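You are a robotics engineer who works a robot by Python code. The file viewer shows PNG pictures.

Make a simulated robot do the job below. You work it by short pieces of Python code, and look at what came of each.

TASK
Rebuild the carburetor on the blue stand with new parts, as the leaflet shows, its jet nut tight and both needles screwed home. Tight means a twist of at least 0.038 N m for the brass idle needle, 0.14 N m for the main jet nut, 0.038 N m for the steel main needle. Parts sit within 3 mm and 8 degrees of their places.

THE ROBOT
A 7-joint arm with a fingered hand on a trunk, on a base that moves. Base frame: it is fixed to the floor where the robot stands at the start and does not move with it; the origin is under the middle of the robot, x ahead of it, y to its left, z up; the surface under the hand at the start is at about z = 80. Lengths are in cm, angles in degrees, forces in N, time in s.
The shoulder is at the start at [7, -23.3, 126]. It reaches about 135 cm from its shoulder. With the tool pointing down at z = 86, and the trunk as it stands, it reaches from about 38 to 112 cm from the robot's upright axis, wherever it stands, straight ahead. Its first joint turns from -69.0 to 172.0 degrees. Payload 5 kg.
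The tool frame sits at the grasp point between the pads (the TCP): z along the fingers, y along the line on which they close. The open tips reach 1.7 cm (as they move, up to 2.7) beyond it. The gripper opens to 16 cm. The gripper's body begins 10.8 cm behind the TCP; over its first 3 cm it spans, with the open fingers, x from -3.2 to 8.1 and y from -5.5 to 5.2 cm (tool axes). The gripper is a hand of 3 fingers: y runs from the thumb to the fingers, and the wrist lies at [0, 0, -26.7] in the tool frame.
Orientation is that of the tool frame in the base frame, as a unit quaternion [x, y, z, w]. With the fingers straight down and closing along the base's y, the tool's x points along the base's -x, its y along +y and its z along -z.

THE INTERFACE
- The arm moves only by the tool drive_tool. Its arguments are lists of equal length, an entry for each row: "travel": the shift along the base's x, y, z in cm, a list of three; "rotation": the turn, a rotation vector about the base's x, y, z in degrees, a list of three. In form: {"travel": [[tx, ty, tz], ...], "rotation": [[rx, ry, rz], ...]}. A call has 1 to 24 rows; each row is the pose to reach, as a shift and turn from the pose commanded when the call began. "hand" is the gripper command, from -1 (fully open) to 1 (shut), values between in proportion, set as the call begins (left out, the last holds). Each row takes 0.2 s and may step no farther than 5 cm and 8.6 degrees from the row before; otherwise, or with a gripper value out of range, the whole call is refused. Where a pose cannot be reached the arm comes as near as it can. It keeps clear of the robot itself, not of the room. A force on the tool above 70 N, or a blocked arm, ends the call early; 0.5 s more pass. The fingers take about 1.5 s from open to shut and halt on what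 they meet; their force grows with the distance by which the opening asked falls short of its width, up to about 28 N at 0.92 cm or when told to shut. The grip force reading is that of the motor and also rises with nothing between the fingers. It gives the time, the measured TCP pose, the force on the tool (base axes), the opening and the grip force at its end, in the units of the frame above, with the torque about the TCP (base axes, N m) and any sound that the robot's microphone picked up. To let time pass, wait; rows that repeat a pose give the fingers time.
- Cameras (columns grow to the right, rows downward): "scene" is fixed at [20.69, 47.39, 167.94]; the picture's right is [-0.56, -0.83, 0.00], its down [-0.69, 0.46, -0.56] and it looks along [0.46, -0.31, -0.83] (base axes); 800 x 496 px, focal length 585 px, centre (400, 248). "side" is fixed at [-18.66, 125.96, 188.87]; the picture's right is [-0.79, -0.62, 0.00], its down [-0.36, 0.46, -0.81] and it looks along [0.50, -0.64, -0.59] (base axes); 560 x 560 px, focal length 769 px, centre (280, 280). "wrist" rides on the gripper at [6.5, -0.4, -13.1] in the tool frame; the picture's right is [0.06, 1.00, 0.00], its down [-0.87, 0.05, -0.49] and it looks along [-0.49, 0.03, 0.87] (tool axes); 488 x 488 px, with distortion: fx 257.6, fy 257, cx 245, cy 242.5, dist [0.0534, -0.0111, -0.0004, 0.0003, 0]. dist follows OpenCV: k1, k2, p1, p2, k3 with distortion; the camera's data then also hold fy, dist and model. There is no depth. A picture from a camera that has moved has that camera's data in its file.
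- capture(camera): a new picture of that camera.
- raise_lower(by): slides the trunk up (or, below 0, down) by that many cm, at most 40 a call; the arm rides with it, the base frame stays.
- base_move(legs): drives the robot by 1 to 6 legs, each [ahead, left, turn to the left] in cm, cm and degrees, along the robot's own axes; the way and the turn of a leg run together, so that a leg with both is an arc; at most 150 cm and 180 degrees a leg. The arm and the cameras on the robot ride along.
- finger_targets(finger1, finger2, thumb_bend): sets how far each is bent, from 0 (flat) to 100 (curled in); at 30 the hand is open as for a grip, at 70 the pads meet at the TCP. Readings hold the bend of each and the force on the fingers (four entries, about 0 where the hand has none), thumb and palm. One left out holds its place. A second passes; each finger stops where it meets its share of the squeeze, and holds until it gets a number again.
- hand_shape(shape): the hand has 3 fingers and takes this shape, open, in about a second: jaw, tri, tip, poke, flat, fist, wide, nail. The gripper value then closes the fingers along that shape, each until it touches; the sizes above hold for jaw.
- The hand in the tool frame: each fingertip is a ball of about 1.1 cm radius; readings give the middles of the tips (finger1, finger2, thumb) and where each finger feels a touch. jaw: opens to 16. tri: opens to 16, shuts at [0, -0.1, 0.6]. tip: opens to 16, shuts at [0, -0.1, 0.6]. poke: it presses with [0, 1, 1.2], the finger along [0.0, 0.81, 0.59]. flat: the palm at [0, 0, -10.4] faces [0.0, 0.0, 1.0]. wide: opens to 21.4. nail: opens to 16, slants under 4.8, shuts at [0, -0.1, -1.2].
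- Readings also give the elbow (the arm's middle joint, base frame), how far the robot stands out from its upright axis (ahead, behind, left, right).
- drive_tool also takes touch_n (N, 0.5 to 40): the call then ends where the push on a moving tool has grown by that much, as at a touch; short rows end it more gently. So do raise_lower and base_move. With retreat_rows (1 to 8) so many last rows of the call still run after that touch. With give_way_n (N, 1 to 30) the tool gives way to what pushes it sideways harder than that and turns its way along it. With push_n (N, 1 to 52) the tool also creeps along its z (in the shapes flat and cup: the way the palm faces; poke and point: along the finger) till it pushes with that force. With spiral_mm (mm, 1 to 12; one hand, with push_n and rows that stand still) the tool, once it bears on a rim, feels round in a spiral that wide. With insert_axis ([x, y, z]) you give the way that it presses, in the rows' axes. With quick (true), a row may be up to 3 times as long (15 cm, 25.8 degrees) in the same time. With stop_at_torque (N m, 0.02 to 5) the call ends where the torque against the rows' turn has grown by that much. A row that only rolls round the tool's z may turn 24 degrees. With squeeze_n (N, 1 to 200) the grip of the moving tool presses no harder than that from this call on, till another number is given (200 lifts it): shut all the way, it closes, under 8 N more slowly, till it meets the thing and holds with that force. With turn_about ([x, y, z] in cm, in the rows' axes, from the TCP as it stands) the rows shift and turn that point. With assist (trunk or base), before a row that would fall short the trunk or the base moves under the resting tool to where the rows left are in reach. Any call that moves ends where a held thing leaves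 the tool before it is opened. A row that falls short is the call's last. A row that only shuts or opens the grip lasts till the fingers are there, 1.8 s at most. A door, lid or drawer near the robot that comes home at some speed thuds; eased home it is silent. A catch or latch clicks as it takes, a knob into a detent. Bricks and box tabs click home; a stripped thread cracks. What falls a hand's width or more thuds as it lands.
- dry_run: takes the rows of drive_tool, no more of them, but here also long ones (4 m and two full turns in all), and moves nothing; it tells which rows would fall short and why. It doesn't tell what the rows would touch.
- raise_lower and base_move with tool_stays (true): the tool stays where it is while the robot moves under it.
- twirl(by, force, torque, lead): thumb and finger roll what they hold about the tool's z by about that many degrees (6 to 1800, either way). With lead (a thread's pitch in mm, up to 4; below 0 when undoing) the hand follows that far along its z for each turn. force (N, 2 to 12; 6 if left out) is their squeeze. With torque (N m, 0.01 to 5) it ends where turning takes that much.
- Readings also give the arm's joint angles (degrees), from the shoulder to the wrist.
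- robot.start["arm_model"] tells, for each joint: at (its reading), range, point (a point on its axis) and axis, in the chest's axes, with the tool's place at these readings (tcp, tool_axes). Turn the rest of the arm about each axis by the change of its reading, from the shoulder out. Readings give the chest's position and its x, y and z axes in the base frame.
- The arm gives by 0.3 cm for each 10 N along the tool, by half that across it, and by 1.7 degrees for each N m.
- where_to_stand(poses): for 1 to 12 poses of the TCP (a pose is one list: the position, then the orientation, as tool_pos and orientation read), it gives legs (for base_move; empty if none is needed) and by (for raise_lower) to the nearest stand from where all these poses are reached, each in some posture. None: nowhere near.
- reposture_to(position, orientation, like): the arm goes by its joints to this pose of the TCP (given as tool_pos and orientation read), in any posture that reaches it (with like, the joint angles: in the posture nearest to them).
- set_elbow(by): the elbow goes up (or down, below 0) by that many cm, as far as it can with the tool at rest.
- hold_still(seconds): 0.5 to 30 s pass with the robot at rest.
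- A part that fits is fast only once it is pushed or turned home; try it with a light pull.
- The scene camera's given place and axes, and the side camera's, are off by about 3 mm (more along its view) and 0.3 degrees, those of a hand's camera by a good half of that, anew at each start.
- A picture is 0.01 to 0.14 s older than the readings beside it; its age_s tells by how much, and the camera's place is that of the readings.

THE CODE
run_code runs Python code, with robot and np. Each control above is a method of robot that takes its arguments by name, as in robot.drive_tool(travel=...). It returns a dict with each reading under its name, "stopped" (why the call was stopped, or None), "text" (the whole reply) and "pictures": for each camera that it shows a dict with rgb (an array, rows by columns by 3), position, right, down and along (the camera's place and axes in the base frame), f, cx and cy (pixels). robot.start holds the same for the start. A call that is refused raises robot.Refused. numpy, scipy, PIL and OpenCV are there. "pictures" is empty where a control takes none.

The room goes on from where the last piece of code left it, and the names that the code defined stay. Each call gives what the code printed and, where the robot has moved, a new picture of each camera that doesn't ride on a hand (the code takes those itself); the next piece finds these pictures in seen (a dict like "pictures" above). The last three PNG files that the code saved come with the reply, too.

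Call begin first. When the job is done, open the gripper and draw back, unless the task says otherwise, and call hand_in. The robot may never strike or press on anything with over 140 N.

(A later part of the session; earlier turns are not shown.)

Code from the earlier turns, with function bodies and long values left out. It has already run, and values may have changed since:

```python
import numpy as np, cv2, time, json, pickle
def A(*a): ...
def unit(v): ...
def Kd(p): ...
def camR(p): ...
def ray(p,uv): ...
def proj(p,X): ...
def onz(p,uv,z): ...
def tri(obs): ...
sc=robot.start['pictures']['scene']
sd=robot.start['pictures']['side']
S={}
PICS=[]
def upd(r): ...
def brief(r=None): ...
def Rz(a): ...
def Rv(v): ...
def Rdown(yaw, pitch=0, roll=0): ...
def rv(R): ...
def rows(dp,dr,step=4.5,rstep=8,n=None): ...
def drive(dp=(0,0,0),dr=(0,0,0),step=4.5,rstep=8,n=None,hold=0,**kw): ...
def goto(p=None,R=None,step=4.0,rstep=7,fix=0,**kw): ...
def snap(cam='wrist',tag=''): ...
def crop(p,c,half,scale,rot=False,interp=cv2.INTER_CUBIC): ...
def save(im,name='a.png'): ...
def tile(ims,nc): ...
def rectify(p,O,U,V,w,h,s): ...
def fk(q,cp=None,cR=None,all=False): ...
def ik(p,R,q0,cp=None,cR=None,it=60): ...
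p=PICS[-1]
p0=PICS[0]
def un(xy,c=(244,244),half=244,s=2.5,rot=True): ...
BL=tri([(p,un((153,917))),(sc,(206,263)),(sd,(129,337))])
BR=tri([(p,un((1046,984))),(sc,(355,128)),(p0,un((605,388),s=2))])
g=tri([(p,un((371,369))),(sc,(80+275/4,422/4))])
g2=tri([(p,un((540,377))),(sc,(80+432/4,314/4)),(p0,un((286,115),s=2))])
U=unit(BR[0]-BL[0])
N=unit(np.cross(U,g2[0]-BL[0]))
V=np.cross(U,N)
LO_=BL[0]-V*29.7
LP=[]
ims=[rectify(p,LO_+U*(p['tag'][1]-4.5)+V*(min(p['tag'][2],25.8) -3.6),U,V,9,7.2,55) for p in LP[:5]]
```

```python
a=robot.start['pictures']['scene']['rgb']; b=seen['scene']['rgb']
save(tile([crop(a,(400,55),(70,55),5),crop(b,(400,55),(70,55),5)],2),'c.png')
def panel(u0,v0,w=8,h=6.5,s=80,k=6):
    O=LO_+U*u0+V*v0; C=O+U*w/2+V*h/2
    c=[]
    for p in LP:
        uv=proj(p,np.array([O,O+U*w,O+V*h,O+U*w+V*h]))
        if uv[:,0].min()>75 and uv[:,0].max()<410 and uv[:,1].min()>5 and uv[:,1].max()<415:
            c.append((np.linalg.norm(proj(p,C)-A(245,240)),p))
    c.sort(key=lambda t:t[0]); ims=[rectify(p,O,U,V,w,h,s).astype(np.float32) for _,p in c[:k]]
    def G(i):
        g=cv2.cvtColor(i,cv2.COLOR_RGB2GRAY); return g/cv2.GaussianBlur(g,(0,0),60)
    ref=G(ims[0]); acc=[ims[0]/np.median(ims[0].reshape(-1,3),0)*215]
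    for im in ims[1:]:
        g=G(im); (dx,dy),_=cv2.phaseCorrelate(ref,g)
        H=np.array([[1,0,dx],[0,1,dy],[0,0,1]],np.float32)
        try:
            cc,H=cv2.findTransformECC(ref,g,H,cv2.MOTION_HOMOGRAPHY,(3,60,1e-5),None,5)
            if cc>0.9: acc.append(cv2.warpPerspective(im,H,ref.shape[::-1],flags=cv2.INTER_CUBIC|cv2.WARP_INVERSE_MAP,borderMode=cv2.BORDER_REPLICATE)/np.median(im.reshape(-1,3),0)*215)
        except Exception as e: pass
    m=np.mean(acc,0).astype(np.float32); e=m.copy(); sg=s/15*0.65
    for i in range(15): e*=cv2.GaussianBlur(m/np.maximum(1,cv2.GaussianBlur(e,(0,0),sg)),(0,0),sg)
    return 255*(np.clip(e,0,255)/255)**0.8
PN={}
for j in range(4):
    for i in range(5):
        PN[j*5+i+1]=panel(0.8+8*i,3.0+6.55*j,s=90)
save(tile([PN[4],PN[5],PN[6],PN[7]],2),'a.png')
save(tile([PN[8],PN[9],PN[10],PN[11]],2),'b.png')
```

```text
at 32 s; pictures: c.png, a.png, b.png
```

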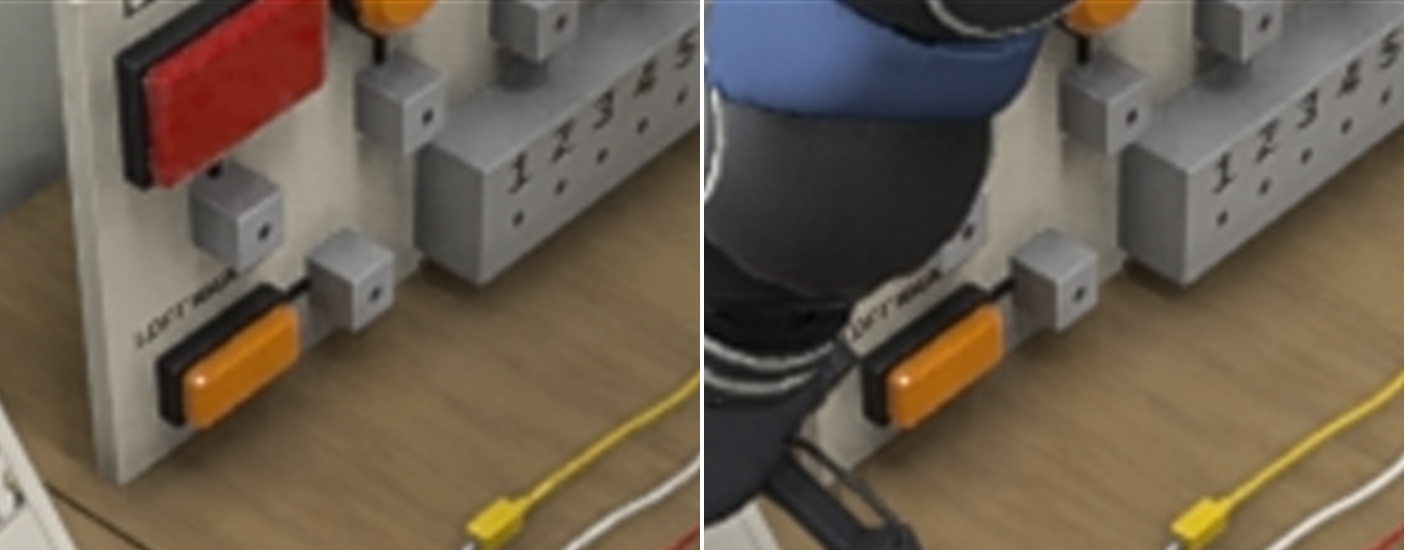

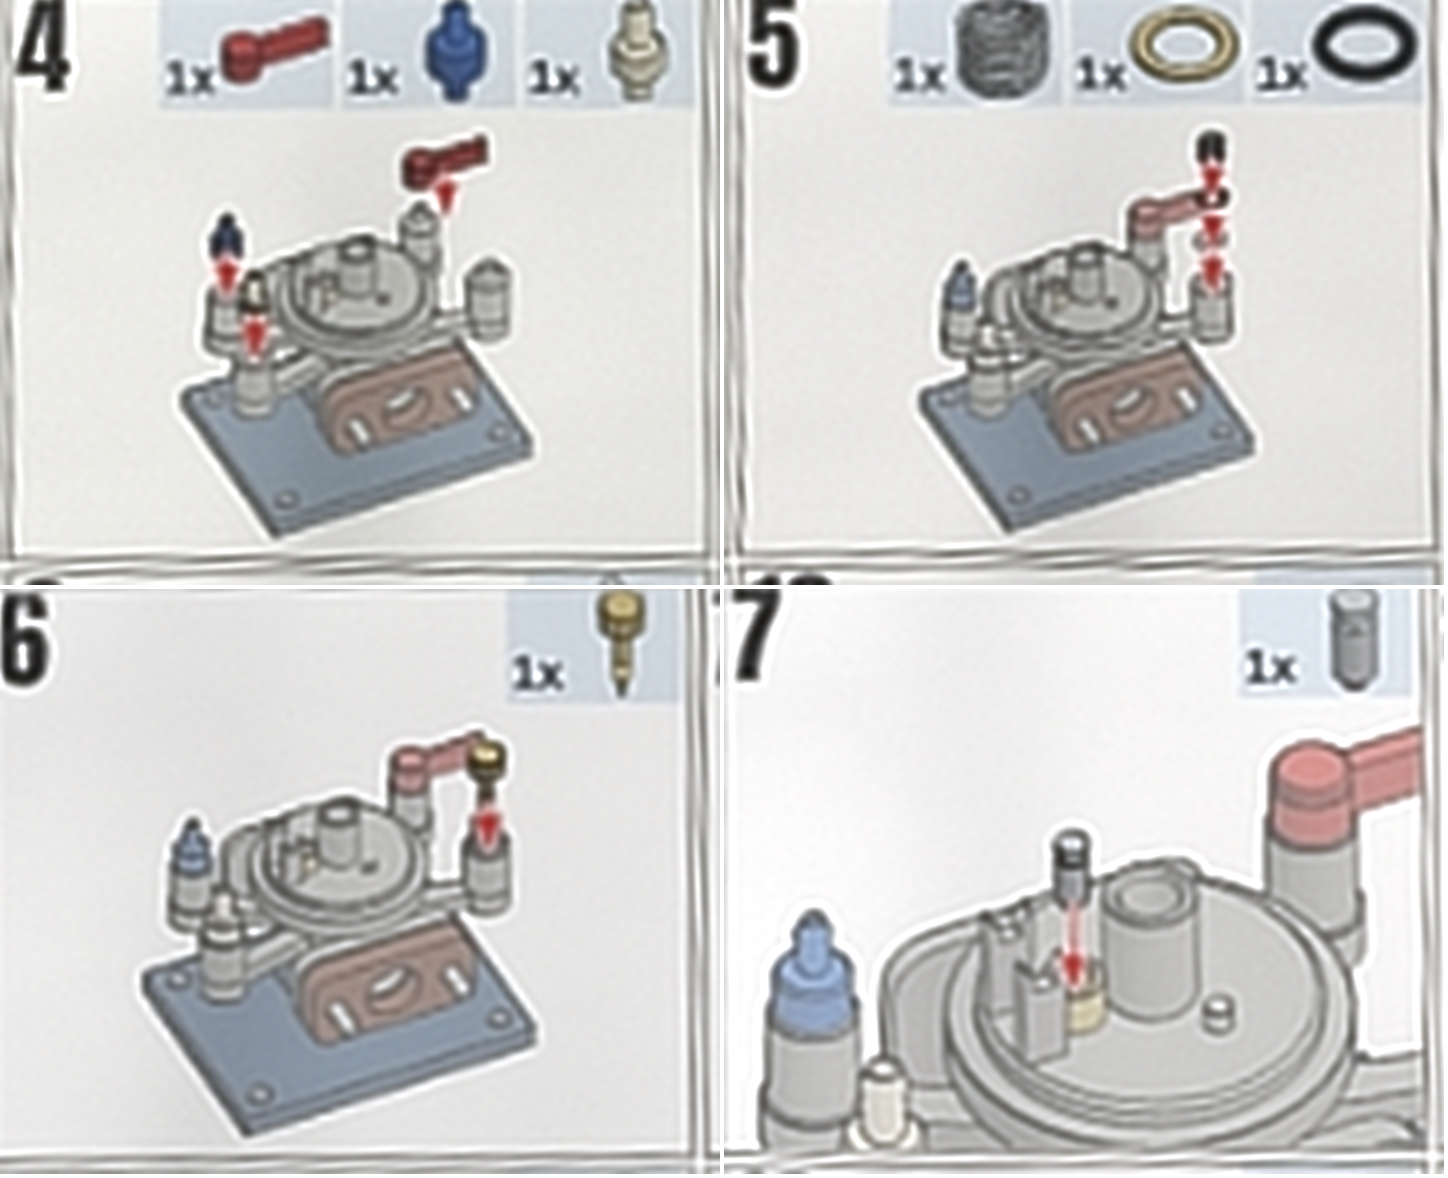

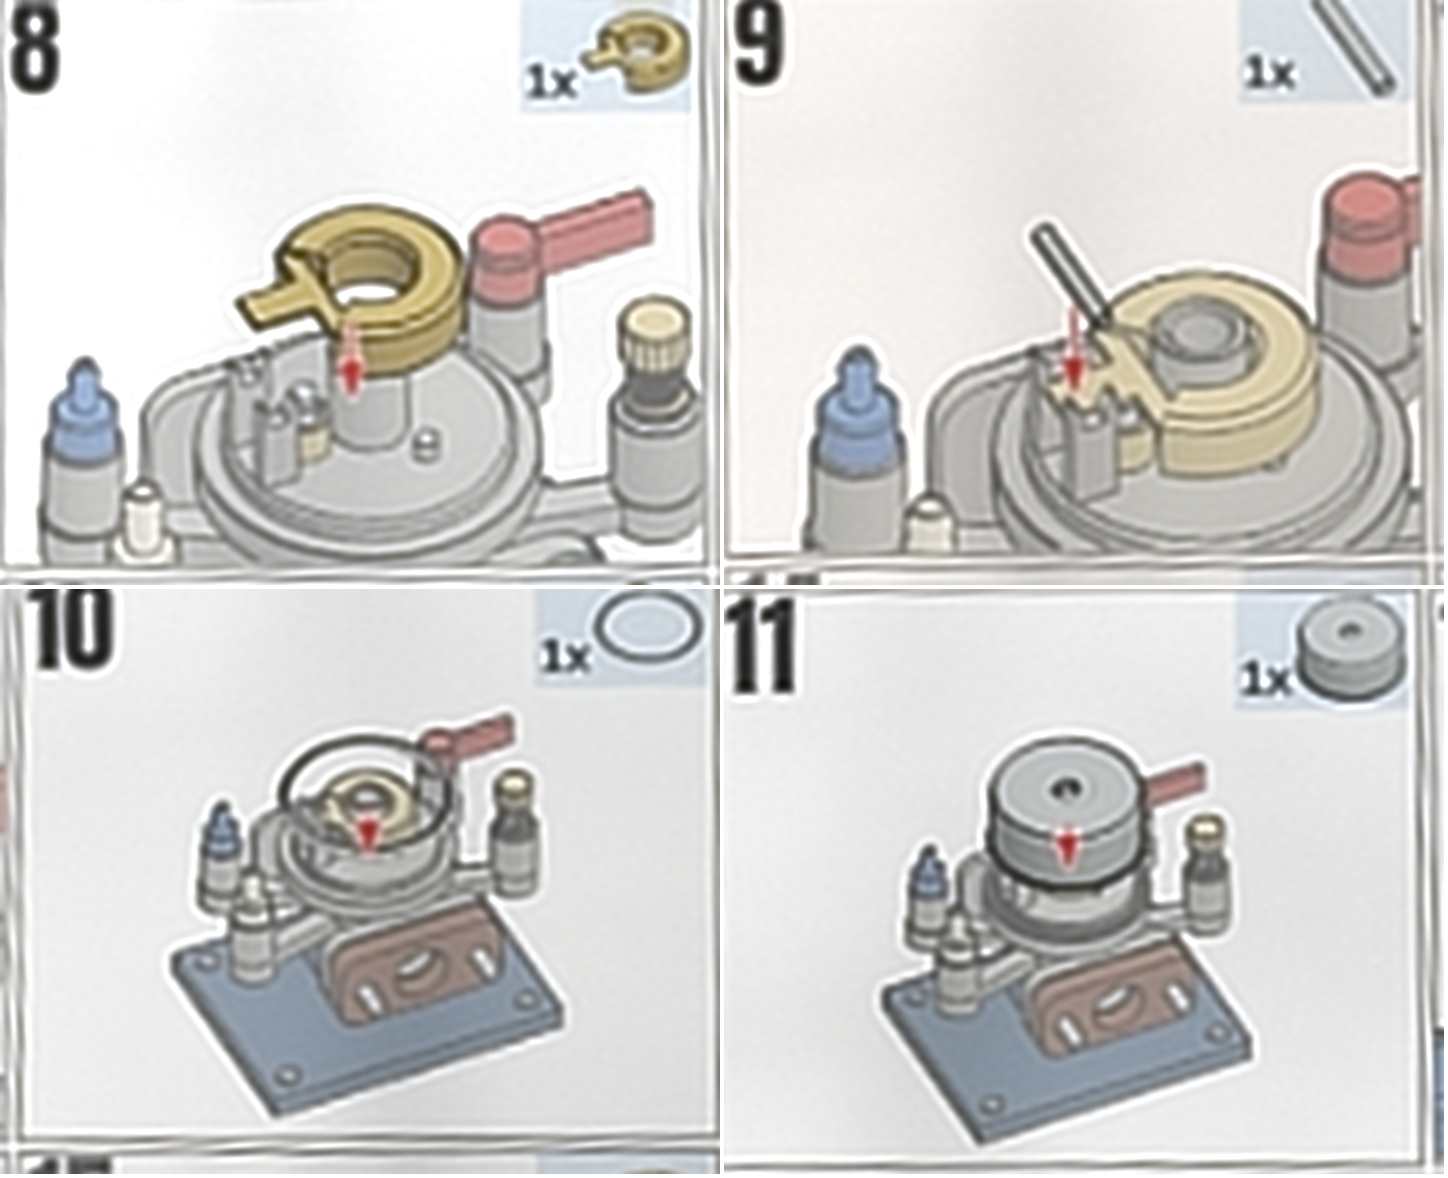

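```python
for j in range(4):
    for i in range(5):
        PN[j*5+i+1]=panel(0.8+8*i,2.7+6.55*j,s=90)
save(tile([PN[12],PN[13],PN[14],PN[15]],2),'a.png')
save(tile([PN[16],PN[17],panel(18.8,22.3,s=90),panel(30.8,22.5,s=90)],2),'b.png')
save(tile([PN[1],PN[2],PN[3],panel(35.5,3.0,4,3.25,s=180)],2),'c.png')
```

```text
at 32 s; pictures: a.png, b.png, c.png
```

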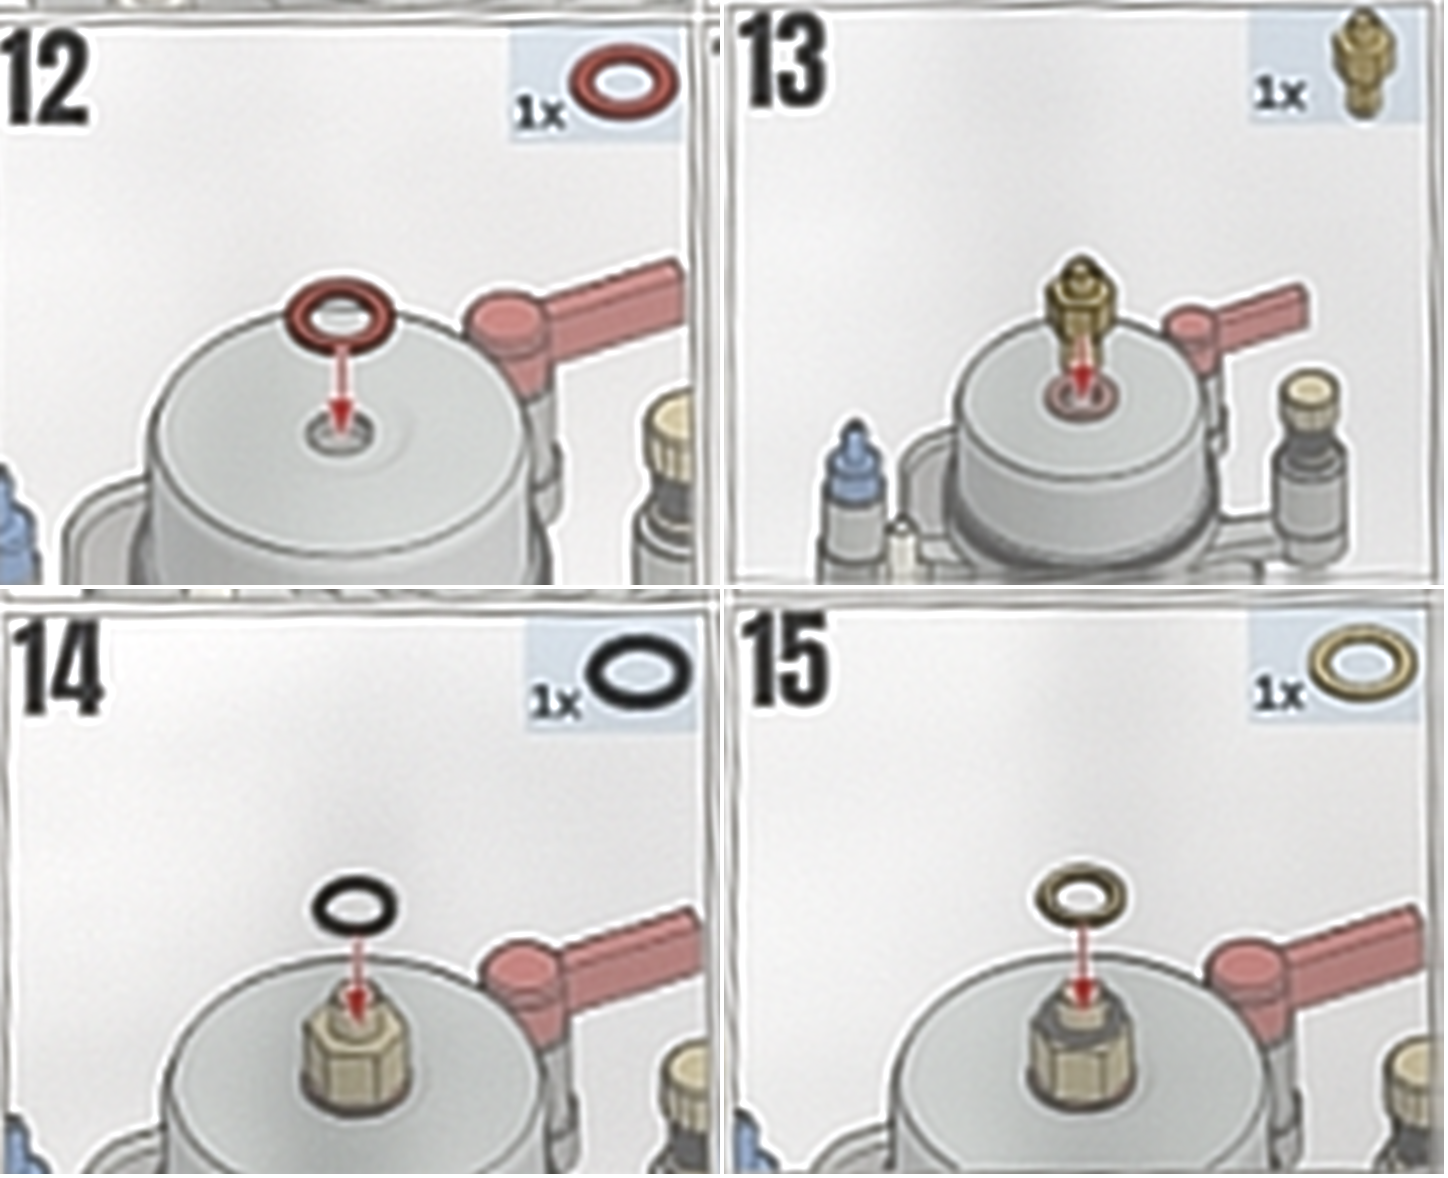

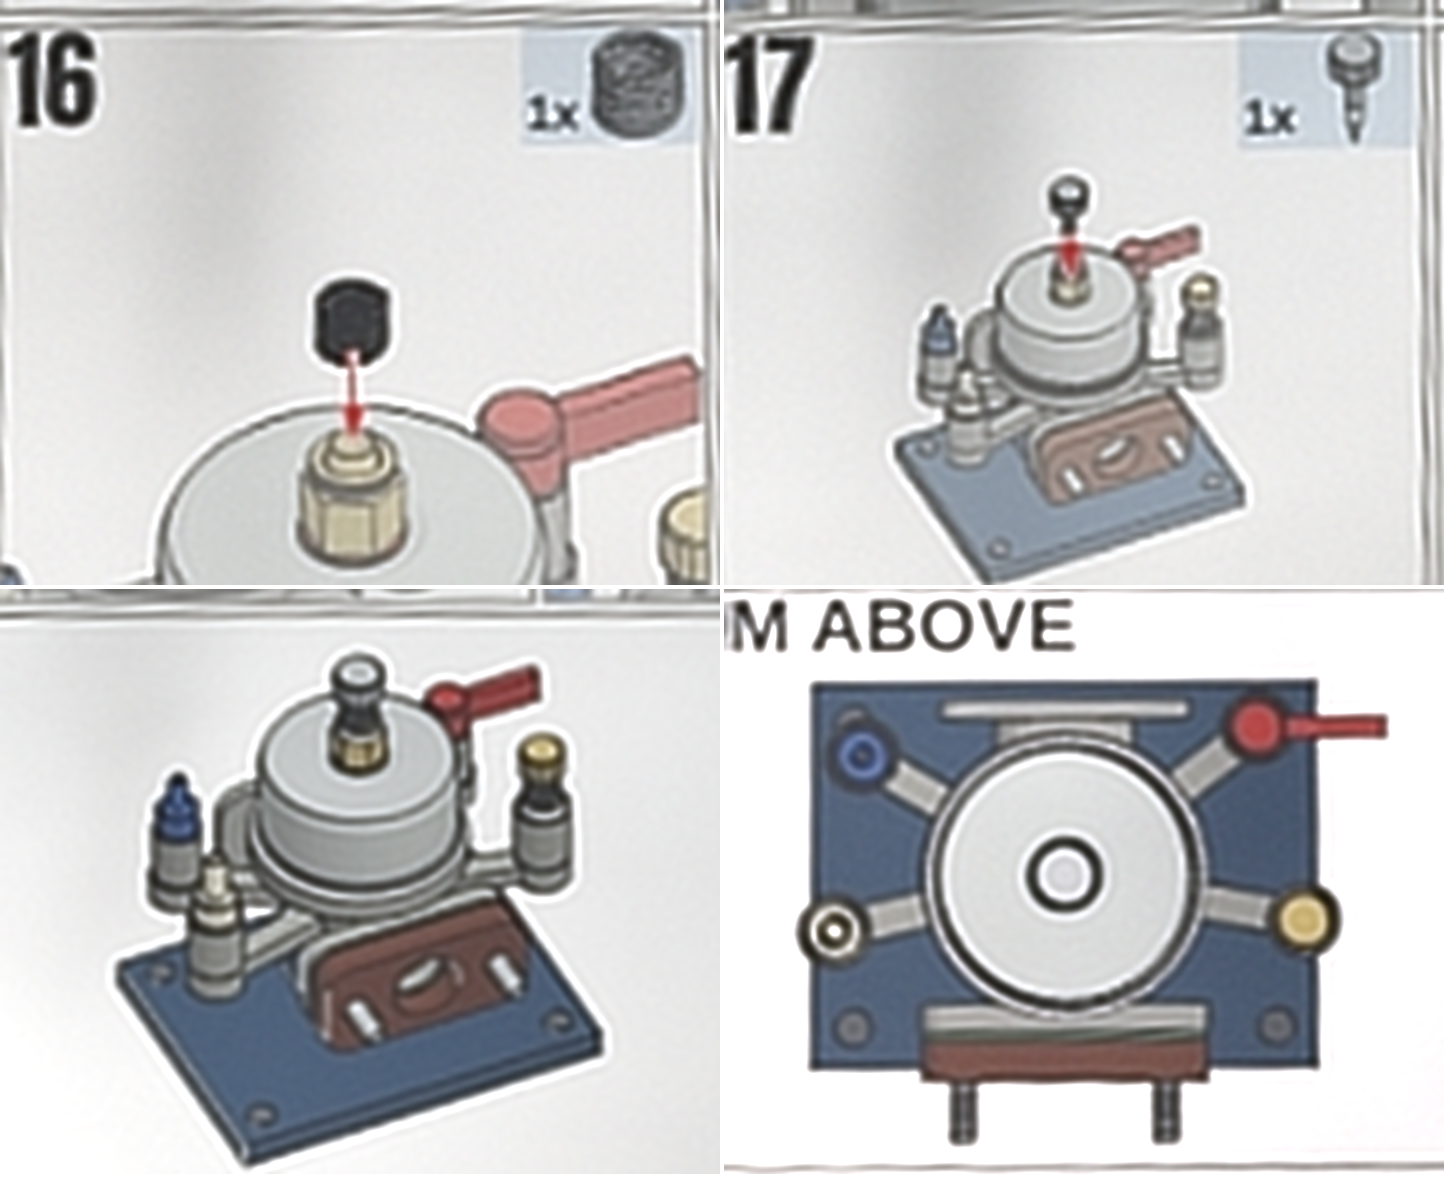

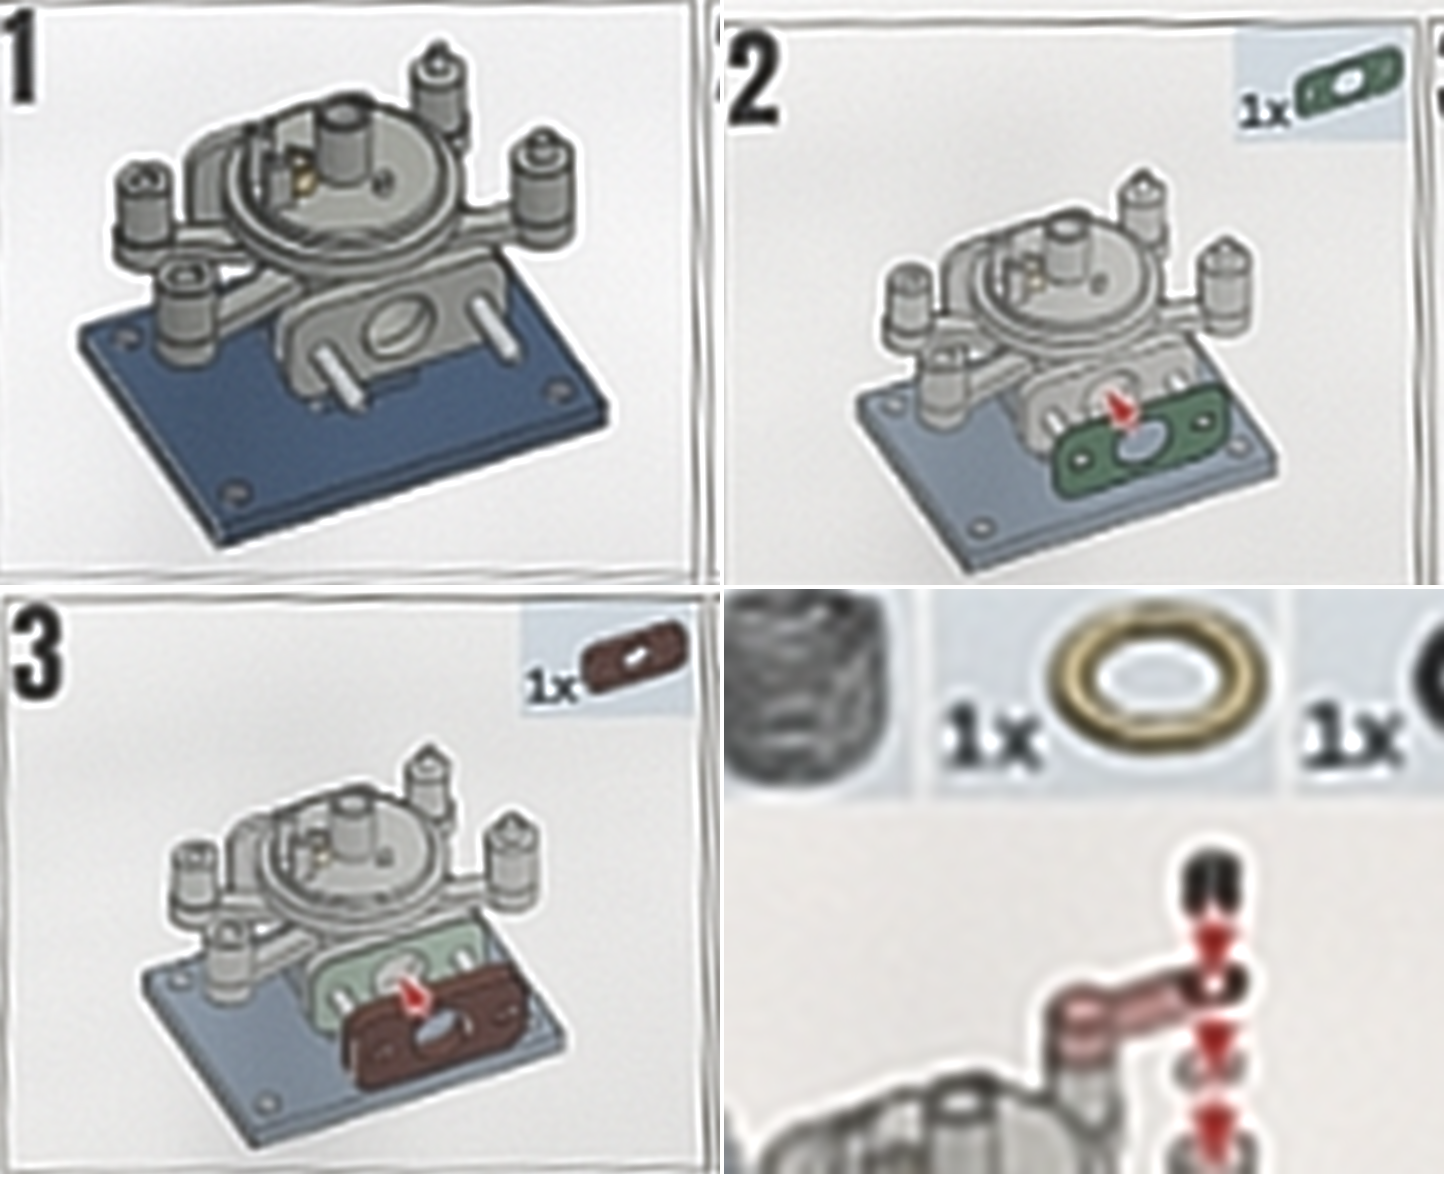

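```python
CB=[]
goto((69.5,27,100),Rdown(14,0))
for yaw,pitch in [(14,-25),(14,10),(-35,0),(59,0),(104,0),(149,0)]:
    goto((69.5,27,94),Rdown(yaw,pitch),hold=1); CB.append(snap(tag=('carb',yaw,pitch)))
    print(S['r']['joint angles'],S['r']['wrist_force'])
goto((69.5,27,100),Rdown(14,0))
C0=A(69.5,27,86)
save(tile([crop(p,proj(p,C0),90,4,rot=True) for p in CB[:4]],2),'a.png')
save(tile([crop(p,proj(p,C0),90,4,rot=True) for p in CB[4:]],2),'b.png')
```

```text
[112.4, 10.0, -123.4, 91.0, -73.5, 43.6, 58.8] [-0.2, 1.2, 0.7]
[116.1, 20.6, -118.7, 116.5, -60.9, 3.7, 79.2] [0.5, -0.4, 0.4]
[112.3, 20.0, -114.7, 109.6, -67.5, 14.0, 122.8] [-0.5, 0.9, 0.1]
[118.7, 17.0, -123.6, 110.2, -58.1, 17.6, 30.3] [0.4, -0.1, -0.1]
[121.6, 14.8, -128.1, 110.8, -52.9, 18.7, -12.0] [-0.5, 0.1, -0.6]
[120.9, 15.6, -126.9, 110.6, -54.2, 18.5, -57.5] [-0.1, 0.3, -0.5]
at 51 s; pictures: scene, side, a.png, b.png
```

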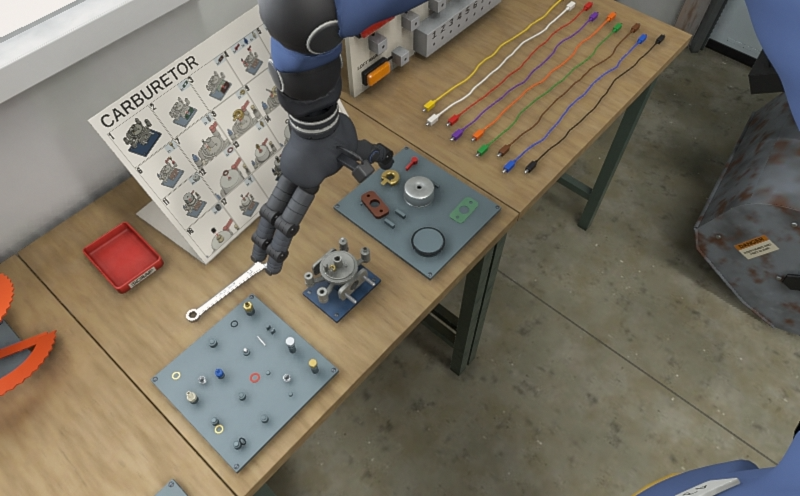

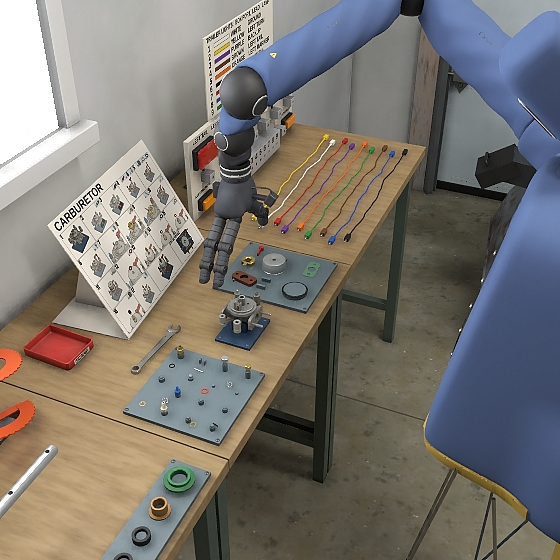

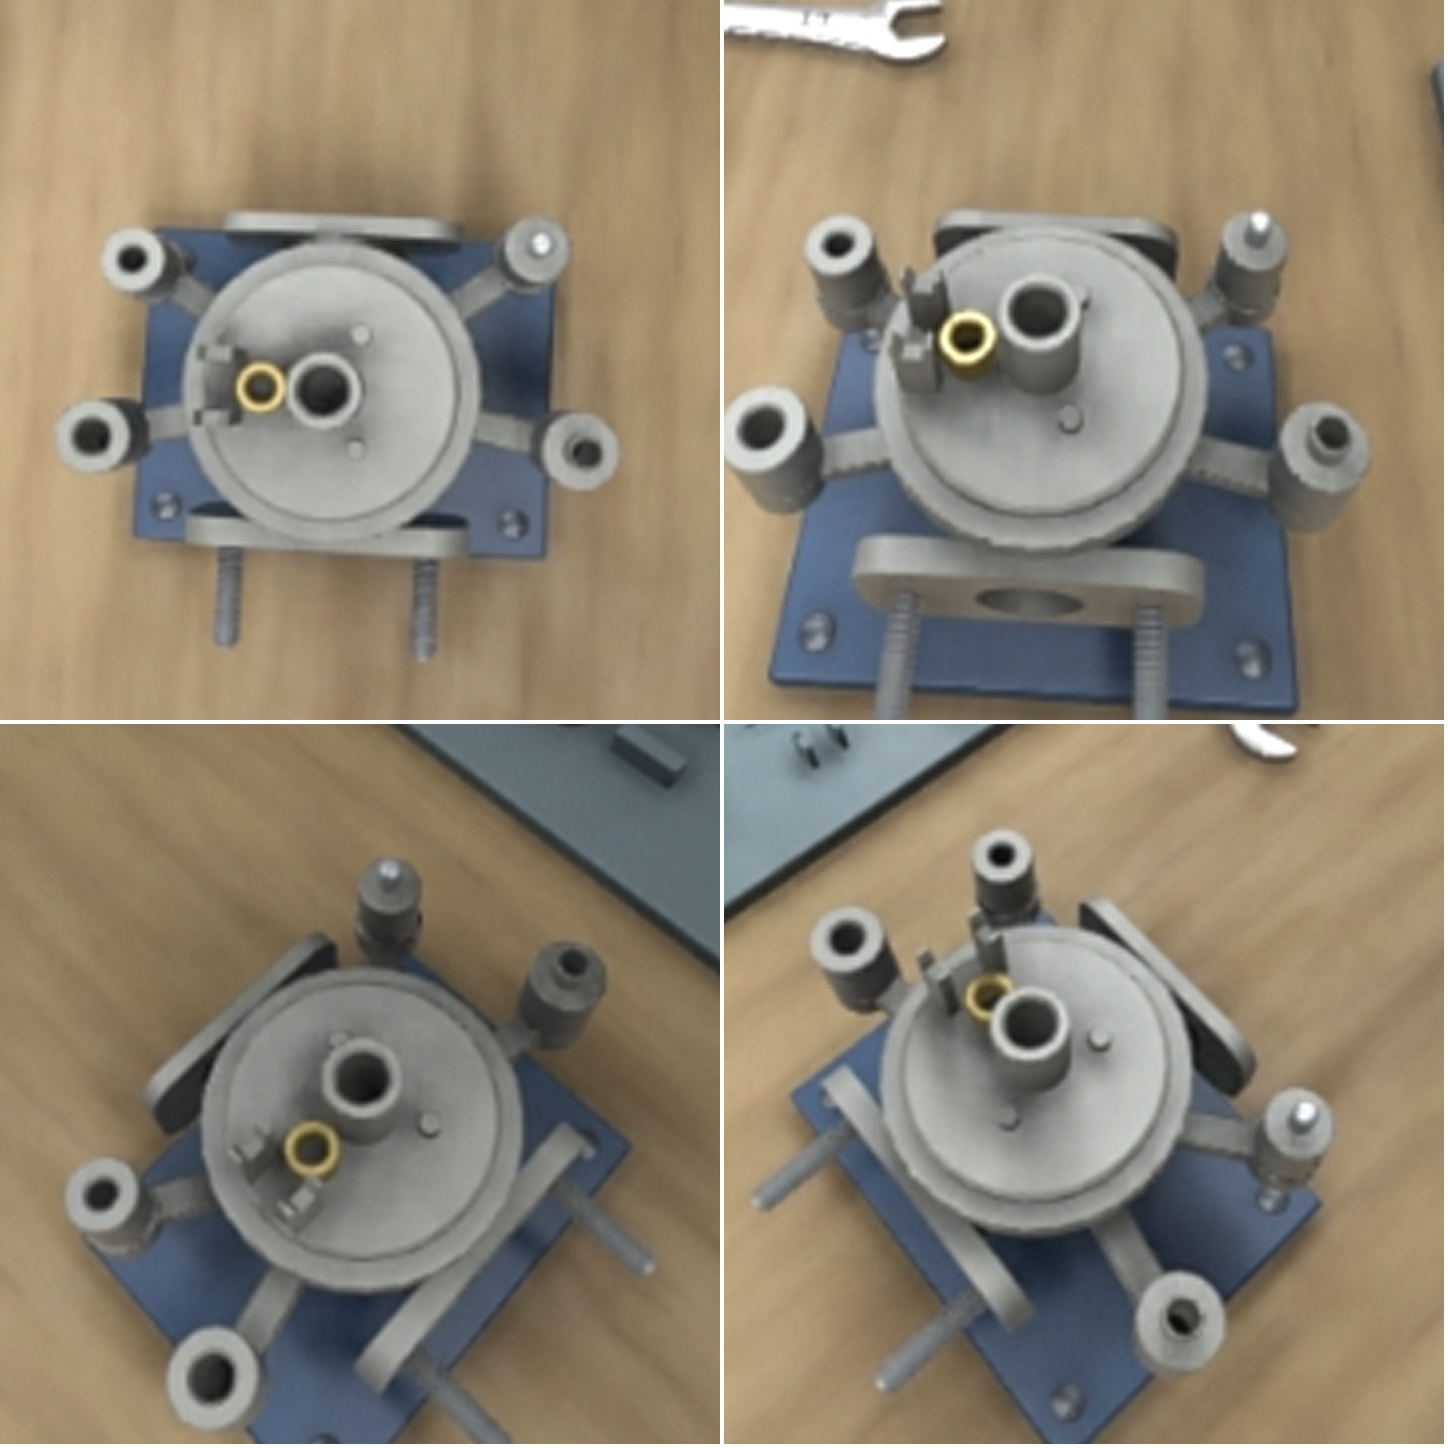

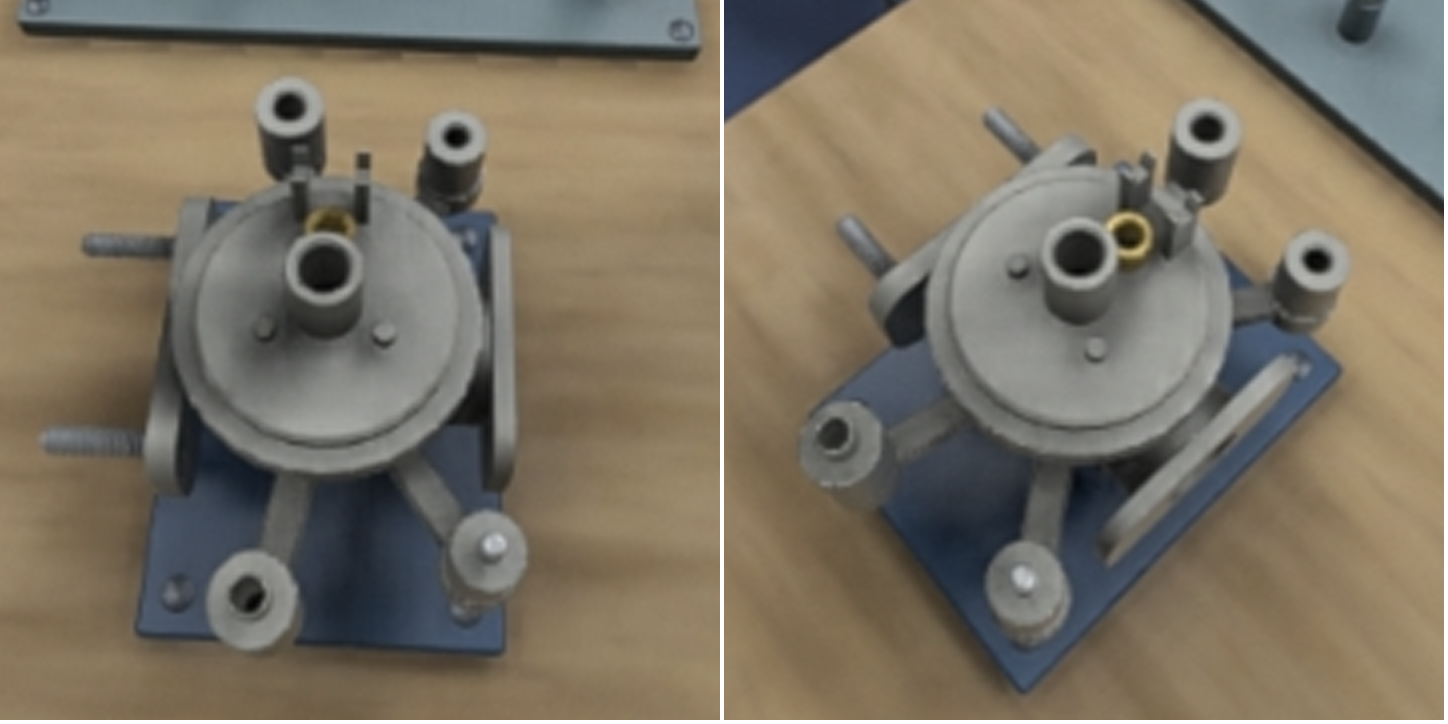

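```python
T1=[]
goto((63.4,48,100),Rdown(14,0))
for P,yaw,pitch in [((63.4,48,90),14,-25),((66,48,89),14,10),((63.4,48,89),-35,0),((63.4,48,89),59,0),((63.4,48,89),104,0)]:
    goto(P,Rdown(yaw,pitch),hold=1); T1.append(snap(tag=('t1',yaw,pitch)))
    print(S['r']['joint angles'],S['r']['wrist_force'])
goto((63.4,48,100),Rdown(14,0))
C1=A(63.4,48,81)
save(crop(T1[0],proj(T1[0],C1),150,4.5,rot=True),'a.png')
save(crop(T1[1],proj(T1[1],C1),150,4.5,rot=True),'b.png')
save(crop(T1[4],proj(T1[4],C1),150,4.5,rot=True),'c.png')
```

```text
[106.5, -6.3, -116.7, 83.3, -71.1, 43.0, 71.8] [1.1, -0.3, 0.0]
[110.1, -0.5, -114.5, 105.2, -61.8, 3.3, 90.9] [0.5, 0.5, 0.2]
[104.8, 0.7, -108.1, 101.7, -69.8, 10.5, 135.2] [-0.1, -0.2, -0.7]
[113.2, -2.6, -118.3, 102.6, -56.7, 16.6, 45.0] [0.2, -0.1, 0.6]
[117.6, -5.1, -123.6, 103.3, -49.2, 19.1, 2.9] [-0.1, 0.7, -0.8]
at 66 s; pictures: scene, side, a.png, b.png, c.png
```

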